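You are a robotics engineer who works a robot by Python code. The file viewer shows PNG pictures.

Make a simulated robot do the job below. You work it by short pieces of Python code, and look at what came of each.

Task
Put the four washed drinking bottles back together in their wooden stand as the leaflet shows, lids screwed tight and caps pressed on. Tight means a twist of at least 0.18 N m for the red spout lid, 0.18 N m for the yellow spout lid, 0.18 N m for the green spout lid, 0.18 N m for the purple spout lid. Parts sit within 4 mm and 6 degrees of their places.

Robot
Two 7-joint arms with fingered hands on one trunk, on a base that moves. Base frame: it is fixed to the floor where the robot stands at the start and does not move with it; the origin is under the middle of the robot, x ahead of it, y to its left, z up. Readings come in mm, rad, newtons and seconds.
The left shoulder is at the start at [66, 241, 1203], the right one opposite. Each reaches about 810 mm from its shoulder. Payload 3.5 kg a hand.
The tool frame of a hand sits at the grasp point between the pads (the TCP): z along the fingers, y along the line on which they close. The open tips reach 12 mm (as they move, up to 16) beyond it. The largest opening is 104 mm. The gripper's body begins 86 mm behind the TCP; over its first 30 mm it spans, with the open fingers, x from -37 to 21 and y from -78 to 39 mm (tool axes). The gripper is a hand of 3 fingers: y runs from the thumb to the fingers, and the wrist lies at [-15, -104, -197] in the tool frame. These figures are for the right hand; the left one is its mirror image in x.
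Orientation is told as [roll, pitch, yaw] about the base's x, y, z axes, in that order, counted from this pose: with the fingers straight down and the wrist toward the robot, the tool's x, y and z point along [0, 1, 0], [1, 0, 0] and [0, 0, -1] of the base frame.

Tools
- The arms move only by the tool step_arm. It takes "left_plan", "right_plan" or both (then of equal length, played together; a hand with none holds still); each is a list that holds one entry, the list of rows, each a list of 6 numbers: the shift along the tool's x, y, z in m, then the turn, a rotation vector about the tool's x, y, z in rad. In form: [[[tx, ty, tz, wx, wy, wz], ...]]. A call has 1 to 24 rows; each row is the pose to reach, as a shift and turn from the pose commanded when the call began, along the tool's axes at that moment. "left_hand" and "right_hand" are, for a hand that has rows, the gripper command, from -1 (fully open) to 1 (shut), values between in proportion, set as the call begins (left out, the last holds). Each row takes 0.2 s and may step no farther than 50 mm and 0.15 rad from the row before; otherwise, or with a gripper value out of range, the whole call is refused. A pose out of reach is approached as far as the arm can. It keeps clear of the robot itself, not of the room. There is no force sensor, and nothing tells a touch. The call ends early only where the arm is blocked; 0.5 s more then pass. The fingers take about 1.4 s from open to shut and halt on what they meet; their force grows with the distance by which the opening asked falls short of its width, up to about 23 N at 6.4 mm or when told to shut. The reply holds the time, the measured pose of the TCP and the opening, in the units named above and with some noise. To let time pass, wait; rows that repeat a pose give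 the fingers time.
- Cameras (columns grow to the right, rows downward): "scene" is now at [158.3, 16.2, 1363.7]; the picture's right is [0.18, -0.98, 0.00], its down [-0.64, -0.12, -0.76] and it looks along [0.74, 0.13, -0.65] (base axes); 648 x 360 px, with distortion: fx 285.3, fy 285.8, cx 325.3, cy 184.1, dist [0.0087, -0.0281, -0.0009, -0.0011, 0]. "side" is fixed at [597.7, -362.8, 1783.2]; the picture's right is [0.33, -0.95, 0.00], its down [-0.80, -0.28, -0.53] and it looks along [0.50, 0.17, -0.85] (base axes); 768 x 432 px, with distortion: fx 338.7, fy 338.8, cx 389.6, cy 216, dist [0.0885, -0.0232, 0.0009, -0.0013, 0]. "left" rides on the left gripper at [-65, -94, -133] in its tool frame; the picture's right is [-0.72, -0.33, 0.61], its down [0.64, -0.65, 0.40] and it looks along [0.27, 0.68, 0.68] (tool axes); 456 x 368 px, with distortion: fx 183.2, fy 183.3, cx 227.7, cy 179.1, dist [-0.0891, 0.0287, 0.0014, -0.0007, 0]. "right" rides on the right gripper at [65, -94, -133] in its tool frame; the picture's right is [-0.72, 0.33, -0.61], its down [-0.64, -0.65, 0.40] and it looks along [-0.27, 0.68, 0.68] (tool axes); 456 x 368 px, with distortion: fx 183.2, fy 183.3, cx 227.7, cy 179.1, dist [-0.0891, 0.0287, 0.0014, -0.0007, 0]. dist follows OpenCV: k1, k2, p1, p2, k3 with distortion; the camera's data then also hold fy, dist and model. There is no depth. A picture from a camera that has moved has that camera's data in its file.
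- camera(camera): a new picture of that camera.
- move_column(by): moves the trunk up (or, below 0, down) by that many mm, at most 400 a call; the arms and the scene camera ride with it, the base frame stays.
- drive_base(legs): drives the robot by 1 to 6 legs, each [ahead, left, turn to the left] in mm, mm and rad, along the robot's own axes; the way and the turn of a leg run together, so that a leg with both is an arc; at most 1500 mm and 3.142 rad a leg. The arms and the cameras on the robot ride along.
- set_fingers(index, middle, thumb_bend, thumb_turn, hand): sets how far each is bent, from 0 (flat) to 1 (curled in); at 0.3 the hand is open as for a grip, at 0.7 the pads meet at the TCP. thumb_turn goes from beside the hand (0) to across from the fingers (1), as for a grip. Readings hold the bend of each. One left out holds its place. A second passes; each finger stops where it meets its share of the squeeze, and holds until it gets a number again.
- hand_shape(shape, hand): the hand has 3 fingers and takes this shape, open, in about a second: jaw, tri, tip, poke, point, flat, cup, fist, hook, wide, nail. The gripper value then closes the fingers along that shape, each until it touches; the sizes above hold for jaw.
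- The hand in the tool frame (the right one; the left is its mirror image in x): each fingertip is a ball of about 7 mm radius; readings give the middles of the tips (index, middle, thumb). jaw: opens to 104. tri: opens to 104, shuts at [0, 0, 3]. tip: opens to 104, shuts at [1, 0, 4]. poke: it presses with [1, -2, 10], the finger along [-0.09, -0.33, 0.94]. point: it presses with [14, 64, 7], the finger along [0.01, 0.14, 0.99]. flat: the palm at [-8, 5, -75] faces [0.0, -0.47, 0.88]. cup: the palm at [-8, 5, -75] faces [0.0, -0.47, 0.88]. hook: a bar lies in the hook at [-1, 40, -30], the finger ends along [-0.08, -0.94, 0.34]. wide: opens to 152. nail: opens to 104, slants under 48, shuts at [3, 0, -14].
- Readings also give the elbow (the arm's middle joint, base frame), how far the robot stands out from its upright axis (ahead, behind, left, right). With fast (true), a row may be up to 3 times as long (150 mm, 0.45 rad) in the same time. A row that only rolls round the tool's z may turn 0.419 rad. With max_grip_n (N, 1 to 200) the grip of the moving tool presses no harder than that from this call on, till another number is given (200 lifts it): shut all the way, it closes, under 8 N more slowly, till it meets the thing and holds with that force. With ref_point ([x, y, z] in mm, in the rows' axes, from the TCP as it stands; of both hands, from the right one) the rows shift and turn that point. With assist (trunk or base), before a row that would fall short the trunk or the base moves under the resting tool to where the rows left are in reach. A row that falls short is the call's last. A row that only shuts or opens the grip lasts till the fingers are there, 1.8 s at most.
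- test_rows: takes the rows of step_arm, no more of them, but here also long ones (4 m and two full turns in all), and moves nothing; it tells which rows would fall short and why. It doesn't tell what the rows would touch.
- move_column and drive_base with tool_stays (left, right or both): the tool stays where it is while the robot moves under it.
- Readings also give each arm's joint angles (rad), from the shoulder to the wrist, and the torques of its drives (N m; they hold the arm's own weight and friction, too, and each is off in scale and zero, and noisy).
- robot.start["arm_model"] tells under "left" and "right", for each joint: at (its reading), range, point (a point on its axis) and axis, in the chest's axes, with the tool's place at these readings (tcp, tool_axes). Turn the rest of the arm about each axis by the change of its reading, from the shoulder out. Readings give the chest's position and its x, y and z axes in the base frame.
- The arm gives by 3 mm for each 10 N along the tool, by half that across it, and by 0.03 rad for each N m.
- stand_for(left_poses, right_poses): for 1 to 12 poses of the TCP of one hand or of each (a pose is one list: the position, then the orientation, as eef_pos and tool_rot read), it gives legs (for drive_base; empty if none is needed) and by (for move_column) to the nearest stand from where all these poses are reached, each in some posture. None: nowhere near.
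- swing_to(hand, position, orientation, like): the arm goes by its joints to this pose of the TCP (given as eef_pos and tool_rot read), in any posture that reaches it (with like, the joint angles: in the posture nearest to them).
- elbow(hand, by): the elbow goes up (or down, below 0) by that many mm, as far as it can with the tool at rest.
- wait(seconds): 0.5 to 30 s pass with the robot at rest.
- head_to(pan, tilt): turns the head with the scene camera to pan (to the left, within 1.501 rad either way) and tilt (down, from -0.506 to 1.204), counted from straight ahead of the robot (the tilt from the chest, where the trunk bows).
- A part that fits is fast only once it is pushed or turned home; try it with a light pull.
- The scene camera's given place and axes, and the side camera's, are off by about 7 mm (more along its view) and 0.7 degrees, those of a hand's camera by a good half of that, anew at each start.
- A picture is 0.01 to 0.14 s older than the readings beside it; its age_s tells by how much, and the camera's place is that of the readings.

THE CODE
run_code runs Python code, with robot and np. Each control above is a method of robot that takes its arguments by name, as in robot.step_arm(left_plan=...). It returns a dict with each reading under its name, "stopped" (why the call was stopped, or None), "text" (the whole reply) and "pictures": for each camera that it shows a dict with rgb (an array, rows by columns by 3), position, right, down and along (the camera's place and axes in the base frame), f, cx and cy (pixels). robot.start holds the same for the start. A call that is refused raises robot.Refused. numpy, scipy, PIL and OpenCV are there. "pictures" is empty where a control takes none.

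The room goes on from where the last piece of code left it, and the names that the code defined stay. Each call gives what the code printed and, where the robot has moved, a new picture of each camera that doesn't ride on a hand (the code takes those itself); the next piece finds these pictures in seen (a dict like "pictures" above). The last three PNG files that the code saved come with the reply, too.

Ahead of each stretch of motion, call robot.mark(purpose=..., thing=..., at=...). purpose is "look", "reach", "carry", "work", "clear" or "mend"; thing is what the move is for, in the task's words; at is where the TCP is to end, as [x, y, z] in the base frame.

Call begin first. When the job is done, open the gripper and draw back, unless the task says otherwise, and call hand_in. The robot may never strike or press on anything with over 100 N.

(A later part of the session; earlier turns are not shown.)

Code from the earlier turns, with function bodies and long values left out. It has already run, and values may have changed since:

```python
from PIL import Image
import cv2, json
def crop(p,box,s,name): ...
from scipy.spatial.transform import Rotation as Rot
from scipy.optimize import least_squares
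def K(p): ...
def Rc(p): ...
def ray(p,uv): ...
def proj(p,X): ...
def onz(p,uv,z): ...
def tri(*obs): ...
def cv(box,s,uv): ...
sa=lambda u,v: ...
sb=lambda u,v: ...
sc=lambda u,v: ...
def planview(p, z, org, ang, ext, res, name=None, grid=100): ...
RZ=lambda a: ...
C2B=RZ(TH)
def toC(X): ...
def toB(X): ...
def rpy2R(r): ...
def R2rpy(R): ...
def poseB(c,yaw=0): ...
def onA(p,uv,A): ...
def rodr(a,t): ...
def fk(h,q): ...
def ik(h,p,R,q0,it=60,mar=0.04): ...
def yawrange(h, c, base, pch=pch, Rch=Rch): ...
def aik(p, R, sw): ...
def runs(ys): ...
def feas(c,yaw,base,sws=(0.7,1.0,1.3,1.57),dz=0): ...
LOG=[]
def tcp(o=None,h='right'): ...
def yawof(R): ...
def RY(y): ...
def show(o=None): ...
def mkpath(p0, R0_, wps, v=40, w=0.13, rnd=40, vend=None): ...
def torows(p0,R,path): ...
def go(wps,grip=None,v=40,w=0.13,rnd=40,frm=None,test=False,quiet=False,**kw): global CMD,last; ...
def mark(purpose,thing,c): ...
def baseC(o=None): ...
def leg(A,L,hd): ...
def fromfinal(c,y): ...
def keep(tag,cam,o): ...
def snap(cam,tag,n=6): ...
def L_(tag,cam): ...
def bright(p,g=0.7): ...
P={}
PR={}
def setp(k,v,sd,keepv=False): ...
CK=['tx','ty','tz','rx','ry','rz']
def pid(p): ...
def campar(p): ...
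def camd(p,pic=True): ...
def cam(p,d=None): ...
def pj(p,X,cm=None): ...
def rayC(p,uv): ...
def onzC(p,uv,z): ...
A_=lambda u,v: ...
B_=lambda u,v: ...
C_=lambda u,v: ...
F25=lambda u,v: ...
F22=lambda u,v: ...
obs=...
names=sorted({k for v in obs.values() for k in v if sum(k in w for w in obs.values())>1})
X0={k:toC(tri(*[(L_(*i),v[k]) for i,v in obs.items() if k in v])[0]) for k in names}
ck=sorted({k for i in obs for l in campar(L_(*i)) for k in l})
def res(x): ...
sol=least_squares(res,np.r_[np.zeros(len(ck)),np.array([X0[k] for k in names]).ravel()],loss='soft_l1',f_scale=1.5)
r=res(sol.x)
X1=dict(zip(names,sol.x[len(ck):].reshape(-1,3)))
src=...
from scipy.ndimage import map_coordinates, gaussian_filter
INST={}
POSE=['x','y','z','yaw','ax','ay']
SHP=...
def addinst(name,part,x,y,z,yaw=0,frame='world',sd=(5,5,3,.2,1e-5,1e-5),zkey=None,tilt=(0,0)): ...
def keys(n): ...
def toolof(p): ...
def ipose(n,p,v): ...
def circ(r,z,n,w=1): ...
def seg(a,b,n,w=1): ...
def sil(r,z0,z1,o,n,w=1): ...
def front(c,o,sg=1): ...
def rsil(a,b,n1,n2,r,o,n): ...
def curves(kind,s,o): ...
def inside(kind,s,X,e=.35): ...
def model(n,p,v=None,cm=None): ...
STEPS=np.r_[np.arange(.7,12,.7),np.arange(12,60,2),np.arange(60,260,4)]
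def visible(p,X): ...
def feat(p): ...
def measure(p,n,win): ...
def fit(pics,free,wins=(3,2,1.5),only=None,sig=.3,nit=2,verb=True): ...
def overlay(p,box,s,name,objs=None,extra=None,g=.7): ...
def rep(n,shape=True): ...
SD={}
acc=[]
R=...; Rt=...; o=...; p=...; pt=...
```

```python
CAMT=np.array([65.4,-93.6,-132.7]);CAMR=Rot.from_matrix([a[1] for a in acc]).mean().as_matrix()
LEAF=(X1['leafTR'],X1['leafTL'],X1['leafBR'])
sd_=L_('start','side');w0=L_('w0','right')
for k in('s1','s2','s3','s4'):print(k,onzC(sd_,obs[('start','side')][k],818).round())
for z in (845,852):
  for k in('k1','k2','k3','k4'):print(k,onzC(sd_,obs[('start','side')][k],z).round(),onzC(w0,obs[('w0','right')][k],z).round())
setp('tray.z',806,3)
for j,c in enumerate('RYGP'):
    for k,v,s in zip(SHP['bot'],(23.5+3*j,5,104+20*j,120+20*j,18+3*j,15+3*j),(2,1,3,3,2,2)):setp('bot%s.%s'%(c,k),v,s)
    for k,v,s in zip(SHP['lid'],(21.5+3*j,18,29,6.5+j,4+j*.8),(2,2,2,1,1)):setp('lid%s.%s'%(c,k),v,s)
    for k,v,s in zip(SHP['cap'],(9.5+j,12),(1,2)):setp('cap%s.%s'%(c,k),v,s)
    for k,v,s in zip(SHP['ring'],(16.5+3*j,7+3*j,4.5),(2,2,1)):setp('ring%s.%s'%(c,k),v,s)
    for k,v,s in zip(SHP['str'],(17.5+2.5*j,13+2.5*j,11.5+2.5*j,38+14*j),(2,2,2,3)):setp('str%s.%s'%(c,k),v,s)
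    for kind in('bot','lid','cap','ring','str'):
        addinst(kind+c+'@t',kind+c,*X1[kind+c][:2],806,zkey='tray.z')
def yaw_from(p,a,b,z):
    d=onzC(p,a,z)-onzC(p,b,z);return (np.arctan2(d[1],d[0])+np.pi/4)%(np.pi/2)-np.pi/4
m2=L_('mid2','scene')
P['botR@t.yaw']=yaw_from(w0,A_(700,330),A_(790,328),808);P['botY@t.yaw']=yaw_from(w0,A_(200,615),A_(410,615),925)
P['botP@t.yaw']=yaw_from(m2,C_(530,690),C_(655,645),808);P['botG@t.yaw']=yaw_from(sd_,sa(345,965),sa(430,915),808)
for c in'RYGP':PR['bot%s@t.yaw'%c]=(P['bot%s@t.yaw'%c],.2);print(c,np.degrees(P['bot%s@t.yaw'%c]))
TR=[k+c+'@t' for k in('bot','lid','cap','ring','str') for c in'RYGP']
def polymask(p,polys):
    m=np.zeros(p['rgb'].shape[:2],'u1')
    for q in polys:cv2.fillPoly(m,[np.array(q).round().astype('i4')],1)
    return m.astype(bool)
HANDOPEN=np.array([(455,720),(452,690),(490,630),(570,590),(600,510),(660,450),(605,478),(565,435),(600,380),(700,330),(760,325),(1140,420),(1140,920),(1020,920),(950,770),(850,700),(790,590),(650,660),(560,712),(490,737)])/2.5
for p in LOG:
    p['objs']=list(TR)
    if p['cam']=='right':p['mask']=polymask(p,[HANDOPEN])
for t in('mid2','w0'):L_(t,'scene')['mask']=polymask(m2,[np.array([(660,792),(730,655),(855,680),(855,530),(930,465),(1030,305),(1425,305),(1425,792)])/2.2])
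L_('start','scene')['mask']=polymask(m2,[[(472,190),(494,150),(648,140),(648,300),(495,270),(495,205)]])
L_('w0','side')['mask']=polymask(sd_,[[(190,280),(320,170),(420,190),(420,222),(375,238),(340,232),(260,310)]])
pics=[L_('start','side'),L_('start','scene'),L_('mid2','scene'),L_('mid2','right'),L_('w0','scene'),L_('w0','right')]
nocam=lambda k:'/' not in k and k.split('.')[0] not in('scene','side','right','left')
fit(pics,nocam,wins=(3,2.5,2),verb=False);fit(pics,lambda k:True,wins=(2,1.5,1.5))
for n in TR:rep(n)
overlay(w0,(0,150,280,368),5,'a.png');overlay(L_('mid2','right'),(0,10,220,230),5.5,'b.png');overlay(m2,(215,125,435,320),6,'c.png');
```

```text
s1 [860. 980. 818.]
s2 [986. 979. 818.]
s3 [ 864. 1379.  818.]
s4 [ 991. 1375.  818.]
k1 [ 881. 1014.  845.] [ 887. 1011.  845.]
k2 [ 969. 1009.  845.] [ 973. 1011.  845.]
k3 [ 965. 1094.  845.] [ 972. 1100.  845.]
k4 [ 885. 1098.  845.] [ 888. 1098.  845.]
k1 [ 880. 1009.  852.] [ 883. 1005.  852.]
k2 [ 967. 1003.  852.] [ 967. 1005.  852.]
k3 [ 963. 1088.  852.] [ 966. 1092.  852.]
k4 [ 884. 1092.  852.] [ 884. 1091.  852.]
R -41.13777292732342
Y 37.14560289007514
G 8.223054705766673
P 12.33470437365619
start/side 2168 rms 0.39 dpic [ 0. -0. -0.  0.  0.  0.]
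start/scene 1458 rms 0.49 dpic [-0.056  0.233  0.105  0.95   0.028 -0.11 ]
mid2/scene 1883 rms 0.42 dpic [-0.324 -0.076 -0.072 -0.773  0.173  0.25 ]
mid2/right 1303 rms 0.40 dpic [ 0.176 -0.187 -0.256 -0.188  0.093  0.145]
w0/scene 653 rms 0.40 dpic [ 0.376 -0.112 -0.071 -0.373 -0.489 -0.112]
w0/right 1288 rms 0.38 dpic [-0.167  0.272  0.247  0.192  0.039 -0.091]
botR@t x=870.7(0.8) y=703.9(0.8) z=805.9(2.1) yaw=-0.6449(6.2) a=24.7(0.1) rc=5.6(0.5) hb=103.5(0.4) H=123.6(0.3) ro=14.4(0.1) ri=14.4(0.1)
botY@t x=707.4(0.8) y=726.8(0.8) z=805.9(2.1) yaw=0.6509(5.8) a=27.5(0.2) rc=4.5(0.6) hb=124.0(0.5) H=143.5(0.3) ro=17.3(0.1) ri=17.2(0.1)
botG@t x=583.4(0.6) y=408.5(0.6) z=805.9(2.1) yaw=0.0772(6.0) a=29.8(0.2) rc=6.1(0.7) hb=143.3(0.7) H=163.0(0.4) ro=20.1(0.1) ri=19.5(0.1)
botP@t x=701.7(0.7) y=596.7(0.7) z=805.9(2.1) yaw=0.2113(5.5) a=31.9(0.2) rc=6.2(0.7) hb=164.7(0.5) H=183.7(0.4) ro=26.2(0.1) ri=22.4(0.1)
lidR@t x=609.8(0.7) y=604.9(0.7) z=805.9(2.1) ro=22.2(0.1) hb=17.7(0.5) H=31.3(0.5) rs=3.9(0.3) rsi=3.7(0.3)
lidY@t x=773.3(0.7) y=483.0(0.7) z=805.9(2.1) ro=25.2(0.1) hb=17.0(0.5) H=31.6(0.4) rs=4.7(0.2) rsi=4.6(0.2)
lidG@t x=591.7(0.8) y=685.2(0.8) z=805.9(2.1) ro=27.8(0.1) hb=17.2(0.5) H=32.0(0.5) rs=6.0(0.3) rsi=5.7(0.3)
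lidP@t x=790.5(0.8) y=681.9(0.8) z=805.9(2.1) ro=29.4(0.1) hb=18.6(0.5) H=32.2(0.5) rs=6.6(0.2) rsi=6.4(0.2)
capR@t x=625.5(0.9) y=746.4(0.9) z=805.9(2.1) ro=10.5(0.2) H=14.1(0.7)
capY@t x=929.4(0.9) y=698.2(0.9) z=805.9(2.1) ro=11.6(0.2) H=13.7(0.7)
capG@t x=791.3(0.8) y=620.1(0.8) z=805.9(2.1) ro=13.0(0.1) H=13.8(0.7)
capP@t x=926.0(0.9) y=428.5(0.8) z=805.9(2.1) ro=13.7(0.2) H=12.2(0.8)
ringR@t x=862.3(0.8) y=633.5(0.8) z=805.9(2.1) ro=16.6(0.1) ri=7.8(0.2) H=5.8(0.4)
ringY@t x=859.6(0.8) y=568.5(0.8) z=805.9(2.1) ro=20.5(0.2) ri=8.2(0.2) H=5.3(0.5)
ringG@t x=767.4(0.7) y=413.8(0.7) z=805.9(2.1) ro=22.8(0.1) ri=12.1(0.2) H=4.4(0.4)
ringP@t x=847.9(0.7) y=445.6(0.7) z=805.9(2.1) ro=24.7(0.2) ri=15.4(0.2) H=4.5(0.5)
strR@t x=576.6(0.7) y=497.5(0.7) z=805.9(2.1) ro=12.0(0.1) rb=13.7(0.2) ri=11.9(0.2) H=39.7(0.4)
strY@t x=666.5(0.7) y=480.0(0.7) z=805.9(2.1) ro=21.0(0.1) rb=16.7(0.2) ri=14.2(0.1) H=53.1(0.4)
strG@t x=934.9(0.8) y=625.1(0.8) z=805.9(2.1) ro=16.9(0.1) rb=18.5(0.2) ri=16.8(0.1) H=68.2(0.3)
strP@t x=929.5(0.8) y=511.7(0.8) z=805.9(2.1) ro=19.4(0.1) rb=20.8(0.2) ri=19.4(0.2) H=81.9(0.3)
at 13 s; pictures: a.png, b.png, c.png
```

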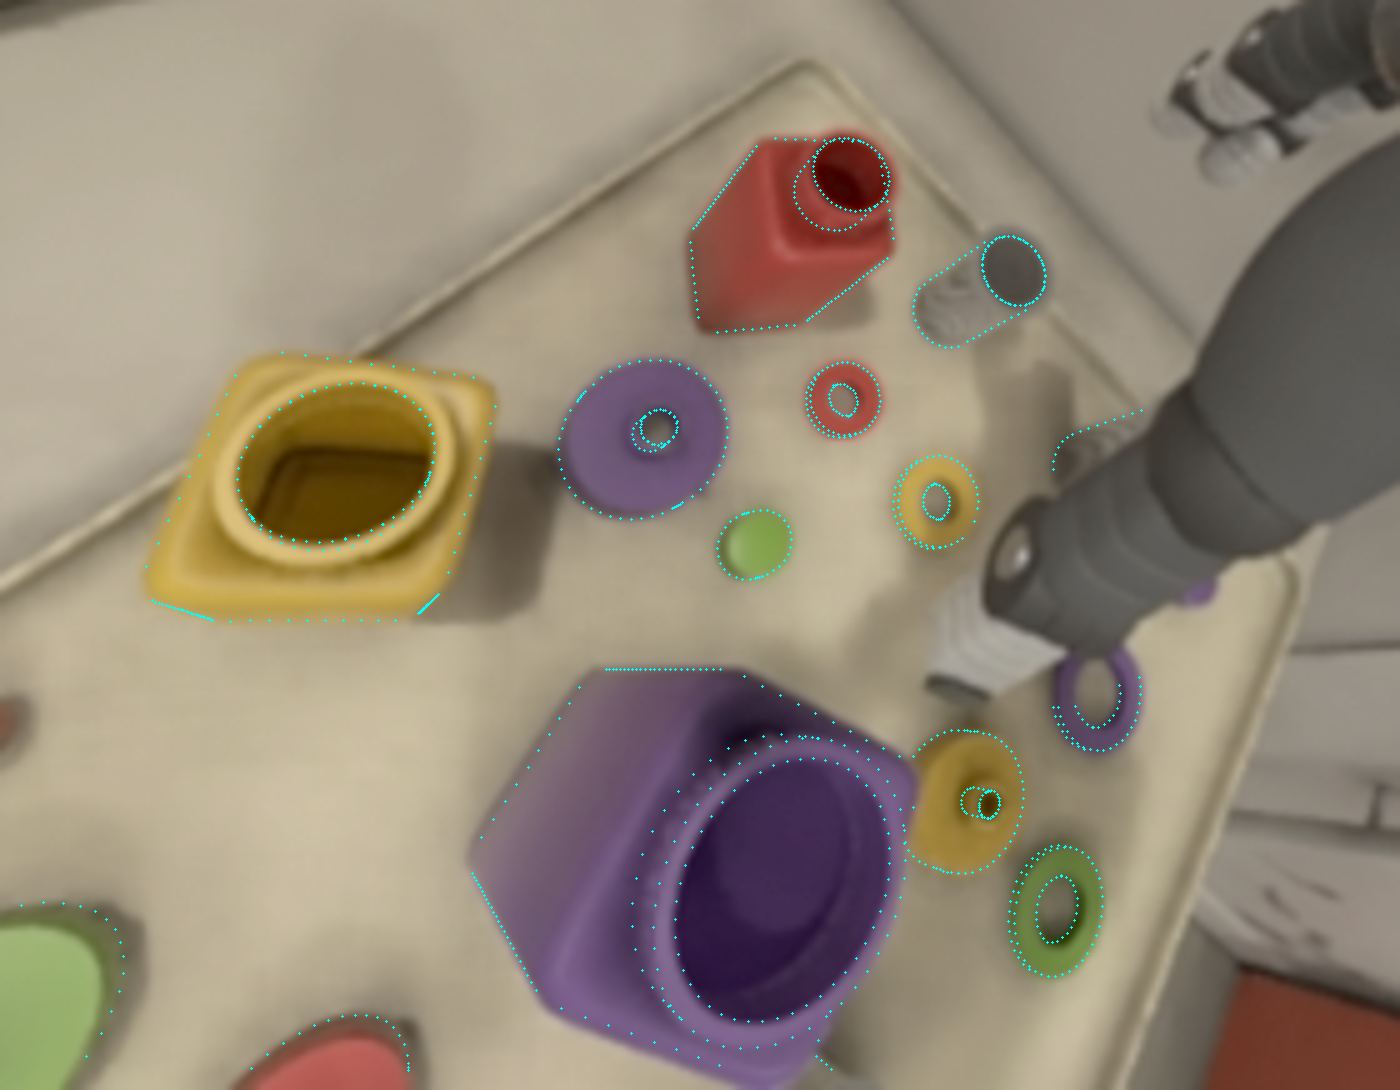

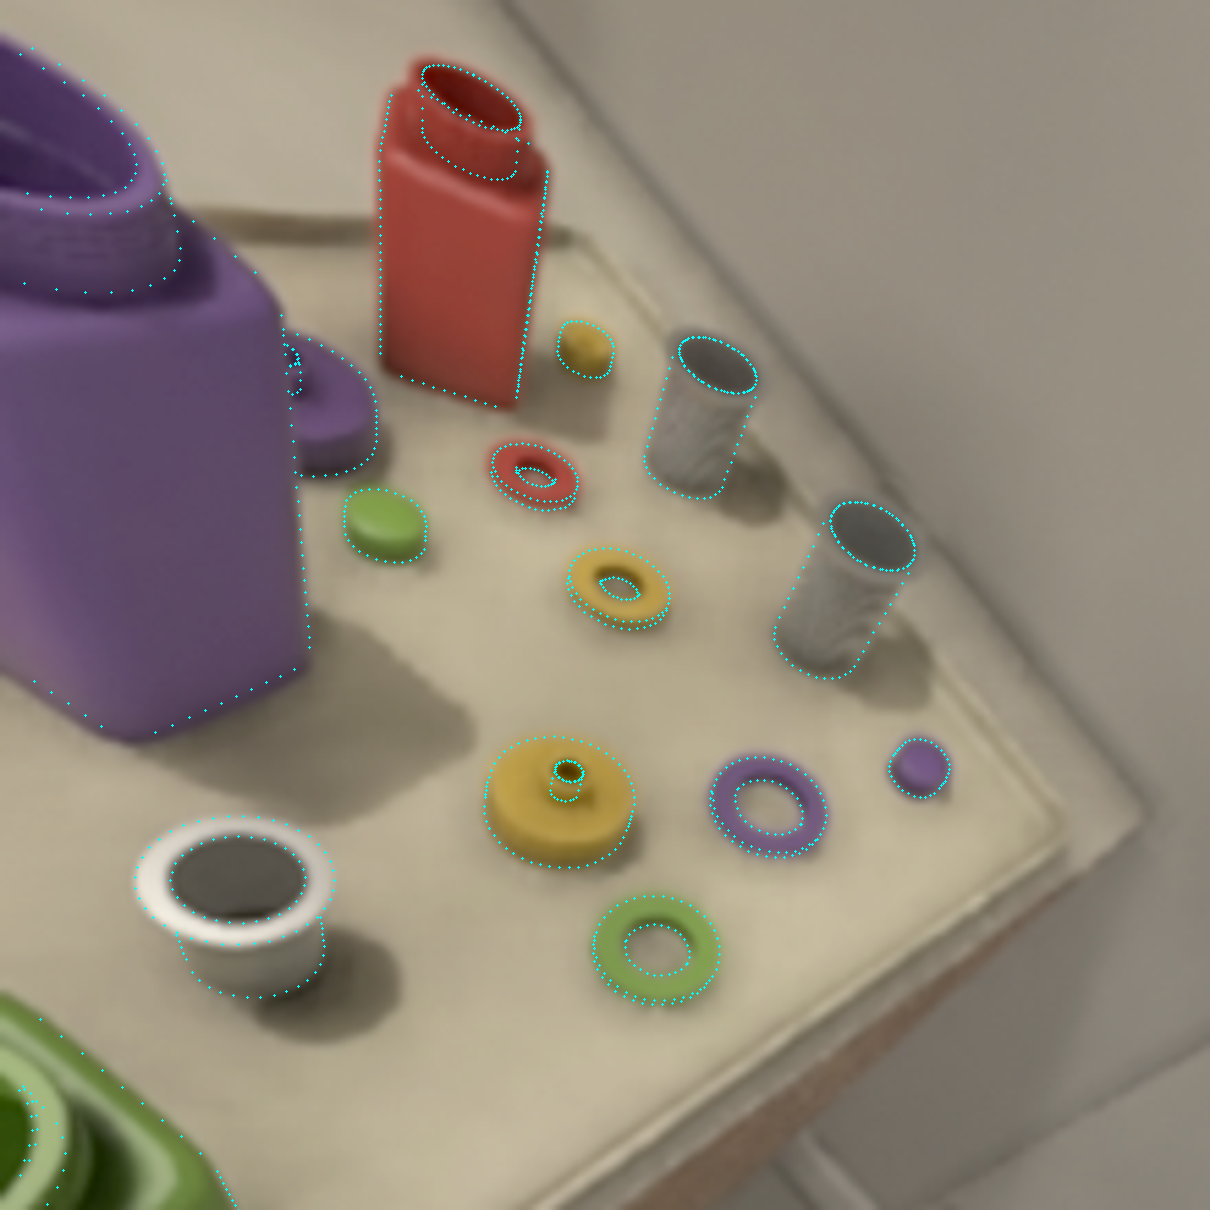

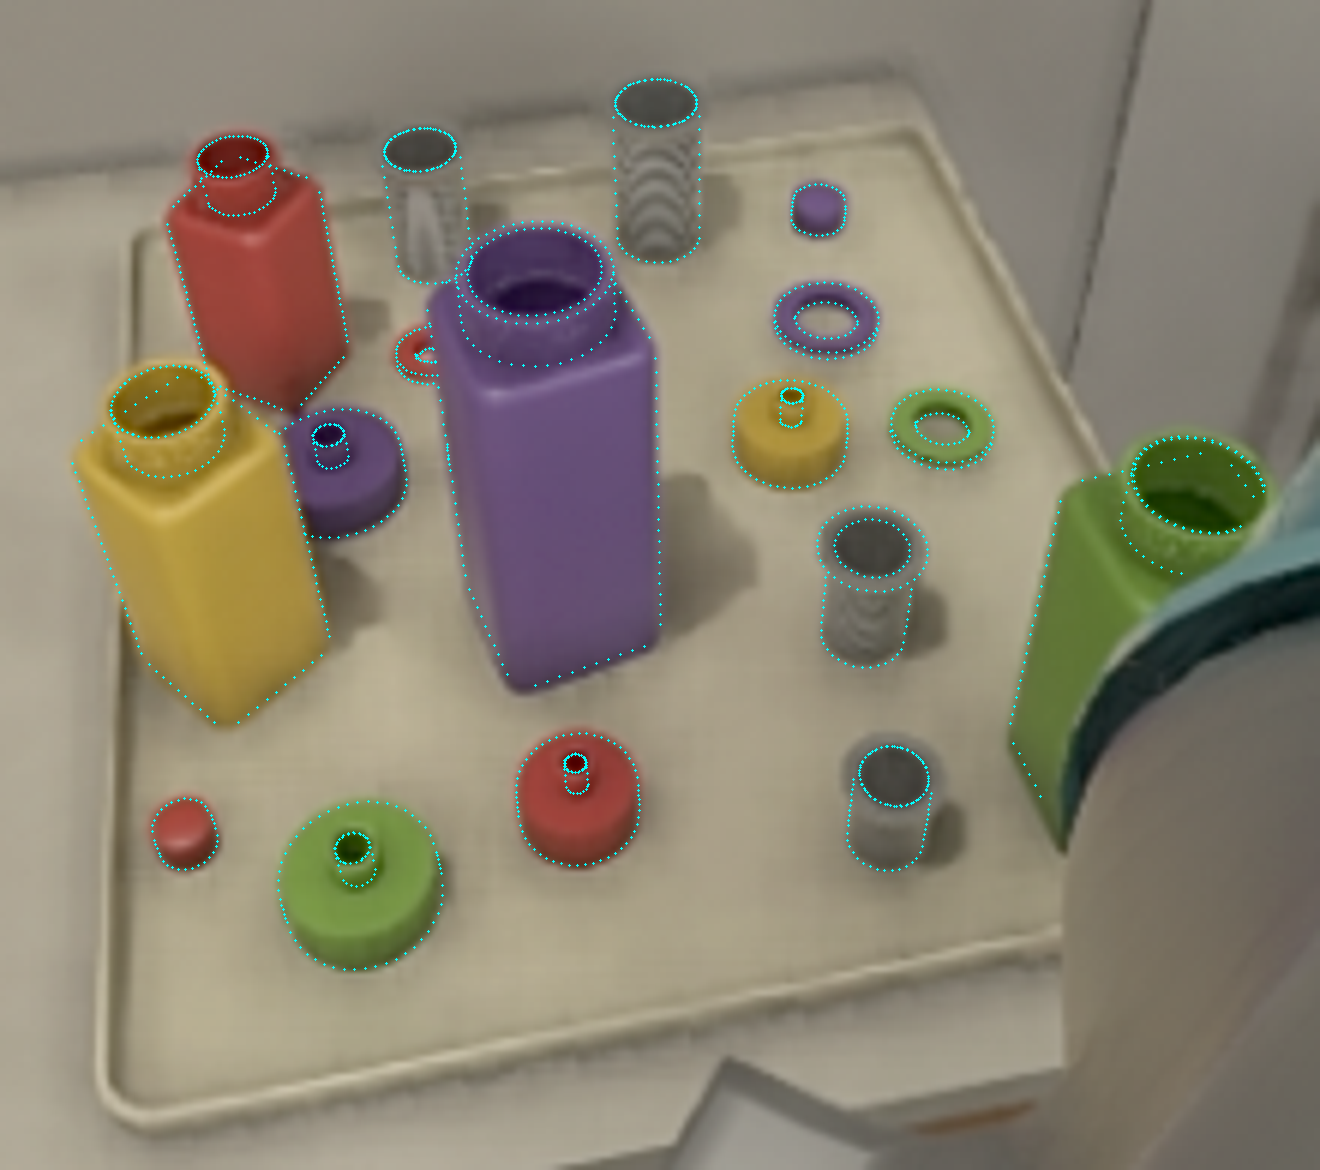

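```python
src=src.replace("""im=p['rgb'].astype(float)+8;Y=im.mean(2,keepdims=True);p['_f']=np.concatenate([2.0*im/Y,np.log(Y)*.8],2)""",
"""im=p['rgb'].astype(float);Y=im.mean(2,keepdims=True);p['_f']=np.concatenate([1.6*(im-Y),Y*.8],2)/100""")
src=src.replace("""    if not len(i): return None
    s=np.arange""","""    if len(i)>1:
        cid=CID[0];D=uv[i][None]-uv[i][:,None];dn=np.abs((D*N[i][:,None]).sum(-1));dt=np.abs((D*t[i][:,None]).sum(-1))
        cl=(dn<2.3)&(dt<3)&(np.abs(N[i]@N[i].T)>.85)&(cid[i][None]!=cid[i][:,None])&(dn>.3)
        i=i[~(cl&(w[i][None]>w[i][:,None])).any(1)]
    if not len(i): return None
    s=np.arange""")
src=src.replace("""    return np.concatenate([a[0] for a in c])@R.T+t""","""    CID[0]=np.concatenate([np.full(len(a[2]),j) for j,a in enumerate(c)])
    return np.concatenate([a[0] for a in c])@R.T+t""").replace("INST={}  #","CID=[0]  #")
src=src.replace("[circ(ro,H,40),circ(ri,H,32),","[circ(ro,H,40,.6),circ(ri,H,32),")
exec(src)
for p in LOG:p.pop('_f',None)
for j,c in enumerate('RYGP'):
    setp('bot%s.ro'%c,18.2+2.6*j,.15);setp('bot%s.rc'%c,5,.3);setp('str%s.ro'%c,18.2+2.6*j,.15);setp('lid%s.rs'%c,7+j*1.0,.15)
    setp('ring%s.H'%c,4.5,.3)
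setp('cnt.z',802,2)
for k,v,s in zip(SHP['stand'],(63,-200,200,16,50,7, 27,142,30,54,32.5,-40,35,-130),(2,4,4,2,3,1, 2,8,2,8,2,8,2,5)):setp('stand.'+k,v,s)
addinst('stand@0','stand',925,1178,802,yaw=-0.01,zkey='cnt.z',sd=(4,1e-3,2,.03,1e-5,1e-5))
for p in pics:p['objs']=TR+['stand@0']
overlay(w0,(0,0,130,130),9,'a.png',objs=[]);overlay(sd_,(335,92,420,192),10,'b.png',objs=[]);
for uv in[(82,140),(180,137),(225,197),(158,203),(63,123),(180,125),(248,199),(148,213),(170,115),(55,108)]:print(uv,onzC(w0,F25(*uv),852).round())
```

```text
(82, 140) [ 888. 1080.  852.]
(180, 137) [ 960. 1083.  852.]
(225, 197) [ 952. 1014.  852.]
(158, 203) [ 897. 1017.  852.]
(63, 123) [ 886. 1095.  852.]
(180, 125) [ 969. 1097.  852.]
(248, 199) [ 970. 1009.  852.]
(148, 213) [ 885. 1009.  852.]
(170, 115) [ 969. 1108.  852.]
(55, 108) [ 891. 1108.  852.]
at 13 s; pictures: a.png, b.png
```

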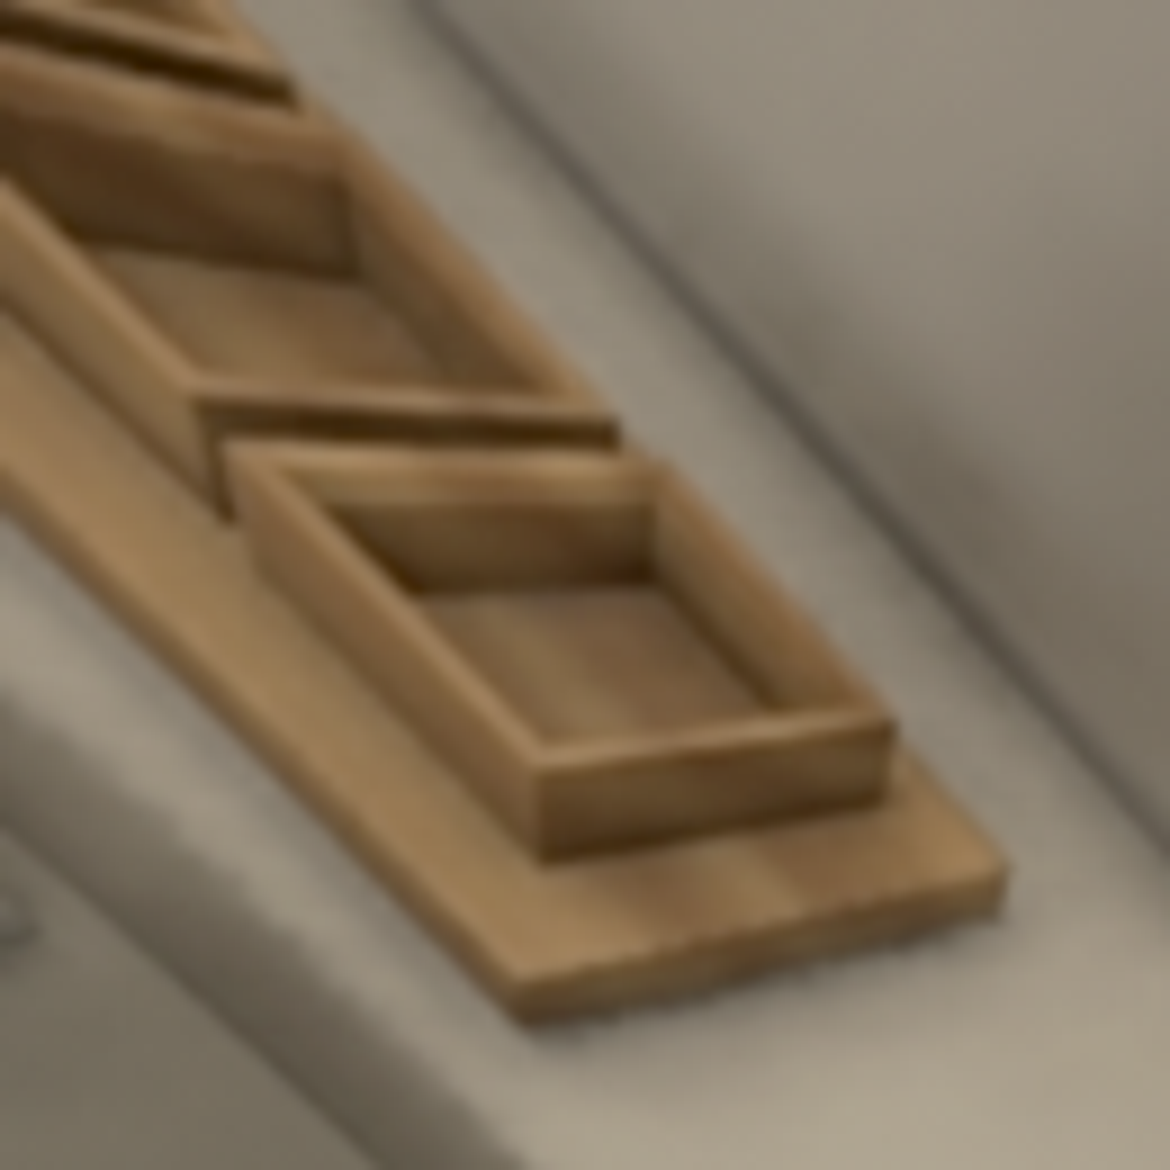

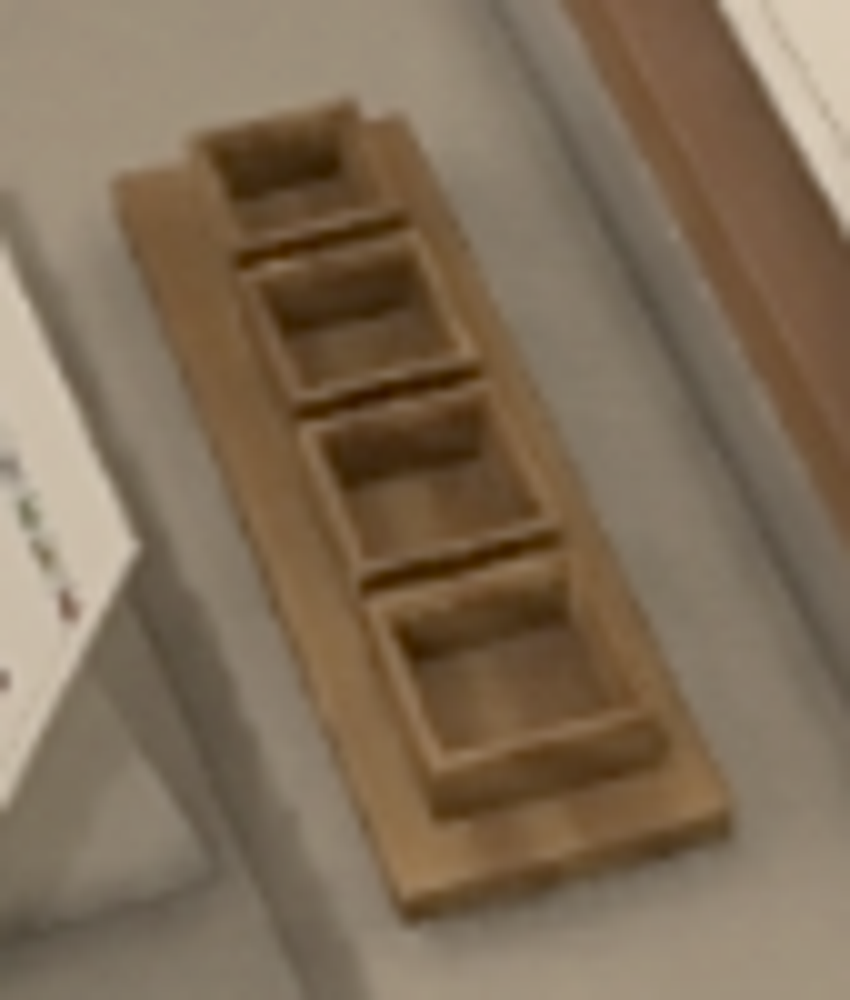

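```python
G_=lambda u,v:cv((335,92),10,(u,v));H_=lambda u,v:cv((0,0),9,(u,v))
for nm,uvs in dict(P=[(432,770),(668,715),(570,550),(365,598)],G=[(360,578),(560,527),(490,380),(300,425)],Y=[(298,405),(480,360),(420,228),(240,272)],R=[(238,255),(410,212),(352,98),(190,135)]).items():
    q=onzC(sd_,[G_(*u) for u in uvs],850);print(nm,q[:,:2].round().tolist(),q.mean(0).round(1))
print(onzC(w0,[H_(*u) for u in[(540,765),(897,720),(660,458),(222,443),(193,400),(622,418),(335,120)]],850).round())
print(onzC(w0,[H_(*u) for u in[(542,860),(882,800),(420,597),(650,580),(512,985),(1010,865)]],818).round())
src=src.replace("stand=['w','l0','l1','hb','H','t']+[k+c for c in 'RYGP' for k in('s','y')]","stand=['w','l0','l1','hb','H','t']+[k+c for c in 'RYGP' for k in('s','y')]+['c','hc']")
src=src.replace("np.reshape(s[6:],(4,2))","np.reshape(s[6:14],(4,2))")
src=src.replace("out+=rect(a,y-a,y+a,H,14,14)+","out+=rect(a+s[14],y-a-s[14],y+a+s[14],H,14,14,.6)+rect(a,y-a,y+a,H-s[15],14,14,.7)+")
src=src.replace("seg((sx*a,y+sy*a,hb),(sx*a,y+sy*a,H),4,.5)","seg((sx*a,y+sy*a,hb),(sx*a,y+sy*a,H-s[15]),4,.5)")
src=src.replace("m|=(d>a+e)&","m|=(d>a+e+np.maximum(0,z-H+s[15])*s[14]/s[15])&")
exec(src)
```

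```text
P [[884.0, 1011.0], [973.0, 1007.0], [967.0, 1096.0], [887.0, 1098.0]] [ 927.5 1052.9  850. ]
G [[888.0, 1108.0], [967.0, 1108.0], [968.0, 1190.0], [890.0, 1191.0]] [ 928.2 1149.3  850. ]
Y [[893.0, 1202.0], [967.0, 1202.0], [969.0, 1280.0], [893.0, 1279.0]] [ 930.5 1240.7  850. ]
R [[895.0, 1289.0], [968.0, 1290.0], [967.0, 1363.0], [897.0, 1363.0]] [ 931.7 1326.1  850. ]
[[ 887. 1011.  850.]
 [ 972. 1009.  850.]
 [ 972. 1097.  850.]
 [ 887. 1097.  850.]
 [ 889. 1108.  850.]
 [ 972. 1109.  850.]
 [ 970. 1193.  850.]]
[[ 888. 1013.  818.]
 [ 974. 1012.  818.]
 [ 913. 1089.  818.]
 [ 966. 1091.  818.]
 [ 862.  983.  818.]
 [ 992.  984.  818.]]
at 13 s; pictures: none, as the robot has not moved
```

```python
for k,v,s in zip(SHP['stand'],(64,-197,200,16,48,9, 26.3,148,28.9,63,31.4,-28.5,34,-125, 4,8),(2,4,4,2,3,1, .7,4,.7,4,.7,4,.7,4, 1,2)):setp('stand.'+k,v,s)
addinst('stand@0','stand',930,1178,802,yaw=-0.01,zkey='cnt.z',sd=(4,1e-5,2,.03,1e-5,1e-5))
fit(pics,lambda k:k.startswith('stand'),wins=(2,1.5),only=['stand@0'],verb=False)
fit(pics,lambda k:True,wins=(1.5,1.5,1.2))
for n in TR+['stand@0']:rep(n)
for c in('scene','side','right'):print(c,[(round(P[c+'.'+k],4),round(SD[c+'.'+k],4)) for k in CK])
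overlay(w0,(0,0,130,130),9,'a.png');overlay(sd_,(335,92,420,192),10,'b.png');
```

```text
start/side 1959 rms 0.33 dpic [ 0. -0. -0.  0.  0.  0.]
start/scene 1181 rms 0.37 dpic [0.043 0.083 0.116 1.176 0.01  0.891]
mid2/scene 1443 rms 0.32 dpic [-0.24   0.043 -0.11  -0.902  0.184 -0.994]
mid2/right 1020 rms 0.34 dpic [ 0.008 -0.392 -0.103 -0.437  0.521  0.03 ]
w0/scene 429 rms 0.34 dpic [ 0.194 -0.078 -0.04  -0.484 -0.489  0.138]
w0/right 1355 rms 0.33 dpic [-0.015  0.463  0.102  0.352 -0.435 -0.025]
botR@t x=871.2(0.8) y=704.1(0.7) z=805.3(1.5) yaw=-0.6545(6.1) a=25.4(0.1) rc=5.3(0.3) hb=102.7(0.5) H=123.4(0.3) ro=18.3(0.1) ri=15.2(0.1)
botY@t x=707.2(0.8) y=727.0(0.7) z=805.3(1.5) yaw=0.6471(5.9) a=27.7(0.1) rc=5.2(0.3) hb=125.6(0.6) H=143.4(0.3) ro=21.0(0.1) ri=17.6(0.1)
botG@t x=583.2(0.6) y=408.6(0.6) z=805.3(1.5) yaw=0.0715(6.5) a=30.0(0.1) rc=5.2(0.3) hb=143.6(0.7) H=163.0(0.4) ro=23.4(0.1) ri=20.1(0.1)
botP@t x=701.7(0.7) y=596.9(0.6) z=805.3(1.5) yaw=0.2084(5.5) a=32.0(0.1) rc=5.1(0.3) hb=164.8(0.5) H=183.3(0.3) ro=26.1(0.1) ri=22.7(0.1)
lidR@t x=609.3(0.7) y=604.7(0.7) z=805.3(1.5) ro=22.9(0.1) hb=18.1(0.5) H=31.7(0.7) rs=7.0(0.1) rsi=4.1(0.3)
lidY@t x=772.7(0.7) y=483.1(0.7) z=805.3(1.5) ro=25.0(0.1) hb=18.5(0.5) H=31.6(0.6) rs=8.0(0.1) rsi=4.2(0.2)
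lidG@t x=591.2(0.8) y=685.0(0.7) z=805.3(1.5) ro=28.1(0.1) hb=18.0(0.5) H=32.1(0.7) rs=9.0(0.1) rsi=5.9(0.3)
lidP@t x=790.5(0.8) y=682.2(0.7) z=805.3(1.5) ro=30.2(0.1) hb=18.1(0.5) H=31.5(0.7) rs=10.0(0.1) rsi=7.0(0.2)
capR@t x=624.9(0.8) y=746.1(0.8) z=805.3(1.5) ro=11.2(0.2) H=14.1(0.7)
capY@t x=929.7(0.9) y=698.5(0.8) z=805.3(1.5) ro=12.1(0.3) H=13.1(0.7)
capG@t x=791.3(0.7) y=620.1(0.7) z=805.3(1.5) ro=13.5(0.1) H=12.8(0.6)
capP@t x=925.6(0.8) y=428.3(0.8) z=805.3(1.5) ro=14.5(0.2) H=12.8(0.8)
ringR@t x=862.3(0.8) y=633.8(0.7) z=805.3(1.5) ro=17.4(0.1) ri=7.3(0.2) H=5.0(0.3)
ringY@t x=859.7(0.7) y=569.0(0.7) z=805.3(1.5) ro=19.8(0.2) ri=10.1(0.2) H=5.1(0.3)
ringG@t x=767.0(0.7) y=414.2(0.7) z=805.3(1.5) ro=23.0(0.1) ri=12.5(0.2) H=4.9(0.3)
ringP@t x=847.7(0.7) y=445.7(0.7) z=805.3(1.5) ro=25.5(0.2) ri=14.8(0.2) H=4.6(0.3)
strR@t x=576.3(0.7) y=497.4(0.7) z=805.3(1.5) ro=18.3(0.1) rb=14.1(0.2) ri=12.4(0.2) H=39.1(0.5)
strY@t x=666.5(0.7) y=480.0(0.6) z=805.3(1.5) ro=20.8(0.1) rb=16.6(0.2) ri=14.8(0.1) H=53.7(0.4)
strG@t x=934.9(0.8) y=625.2(0.7) z=805.3(1.5) ro=23.3(0.1) rb=18.9(0.2) ri=17.4(0.1) H=67.5(0.3)
strP@t x=929.5(0.8) y=511.8(0.7) z=805.3(1.5) ro=26.0(0.1) rb=21.3(0.2) ri=19.8(0.2) H=81.2(0.3)
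stand@0 x=927.5(1.3) z=802.4(1.5) yaw=-0.0065(2.2) w=65.3(0.2) l0=-198.4(0.9) l1=201.9(2.0) hb=18.7(0.6) H=50.6(0.6) t=9.3(0.2) sR=26.4(0.5) yR=144.0(1.5) sY=29.6(0.4) yY=59.0(1.3) sG=32.0(0.2) yG=-32.0(1.1) sP=34.4(0.2) yP=-127.9(1.0) c=3.3(0.3) hc=5.4(0.3)
scene [(np.float64(-0.3482), np.float64(0.9989)), (np.float64(4.7874), np.float64(1.3665)), (np.float64(-8.8822), np.float64(1.429)), (np.float64(-0.0094), np.float64(0.0012)), (np.float64(-0.0131), np.float64(0.0014)), (np.float64(0.0015), np.float64(0.0014))]
side [(np.float64(2.3728), np.float64(1.1552)), (np.float64(-4.2881), np.float64(1.3685)), (np.float64(-5.1587), np.float64(1.6909)), (np.float64(0.0068), np.float64(0.001)), (np.float64(0.0035), np.float64(0.0012)), (np.float64(0.0051), np.float64(0.0013))]
right [(np.float64(-0.2594), np.float64(1.1136)), (np.float64(2.529), np.float64(0.8976)), (np.float64(-0.0619), np.float64(1.1956)), (np.float64(-0.0014), np.float64(0.0014)), (np.float64(0.0014), np.float64(0.0013)), (np.float64(0.0001), np.float64(0.0015))]
at 13 s; pictures: a.png, b.png
```

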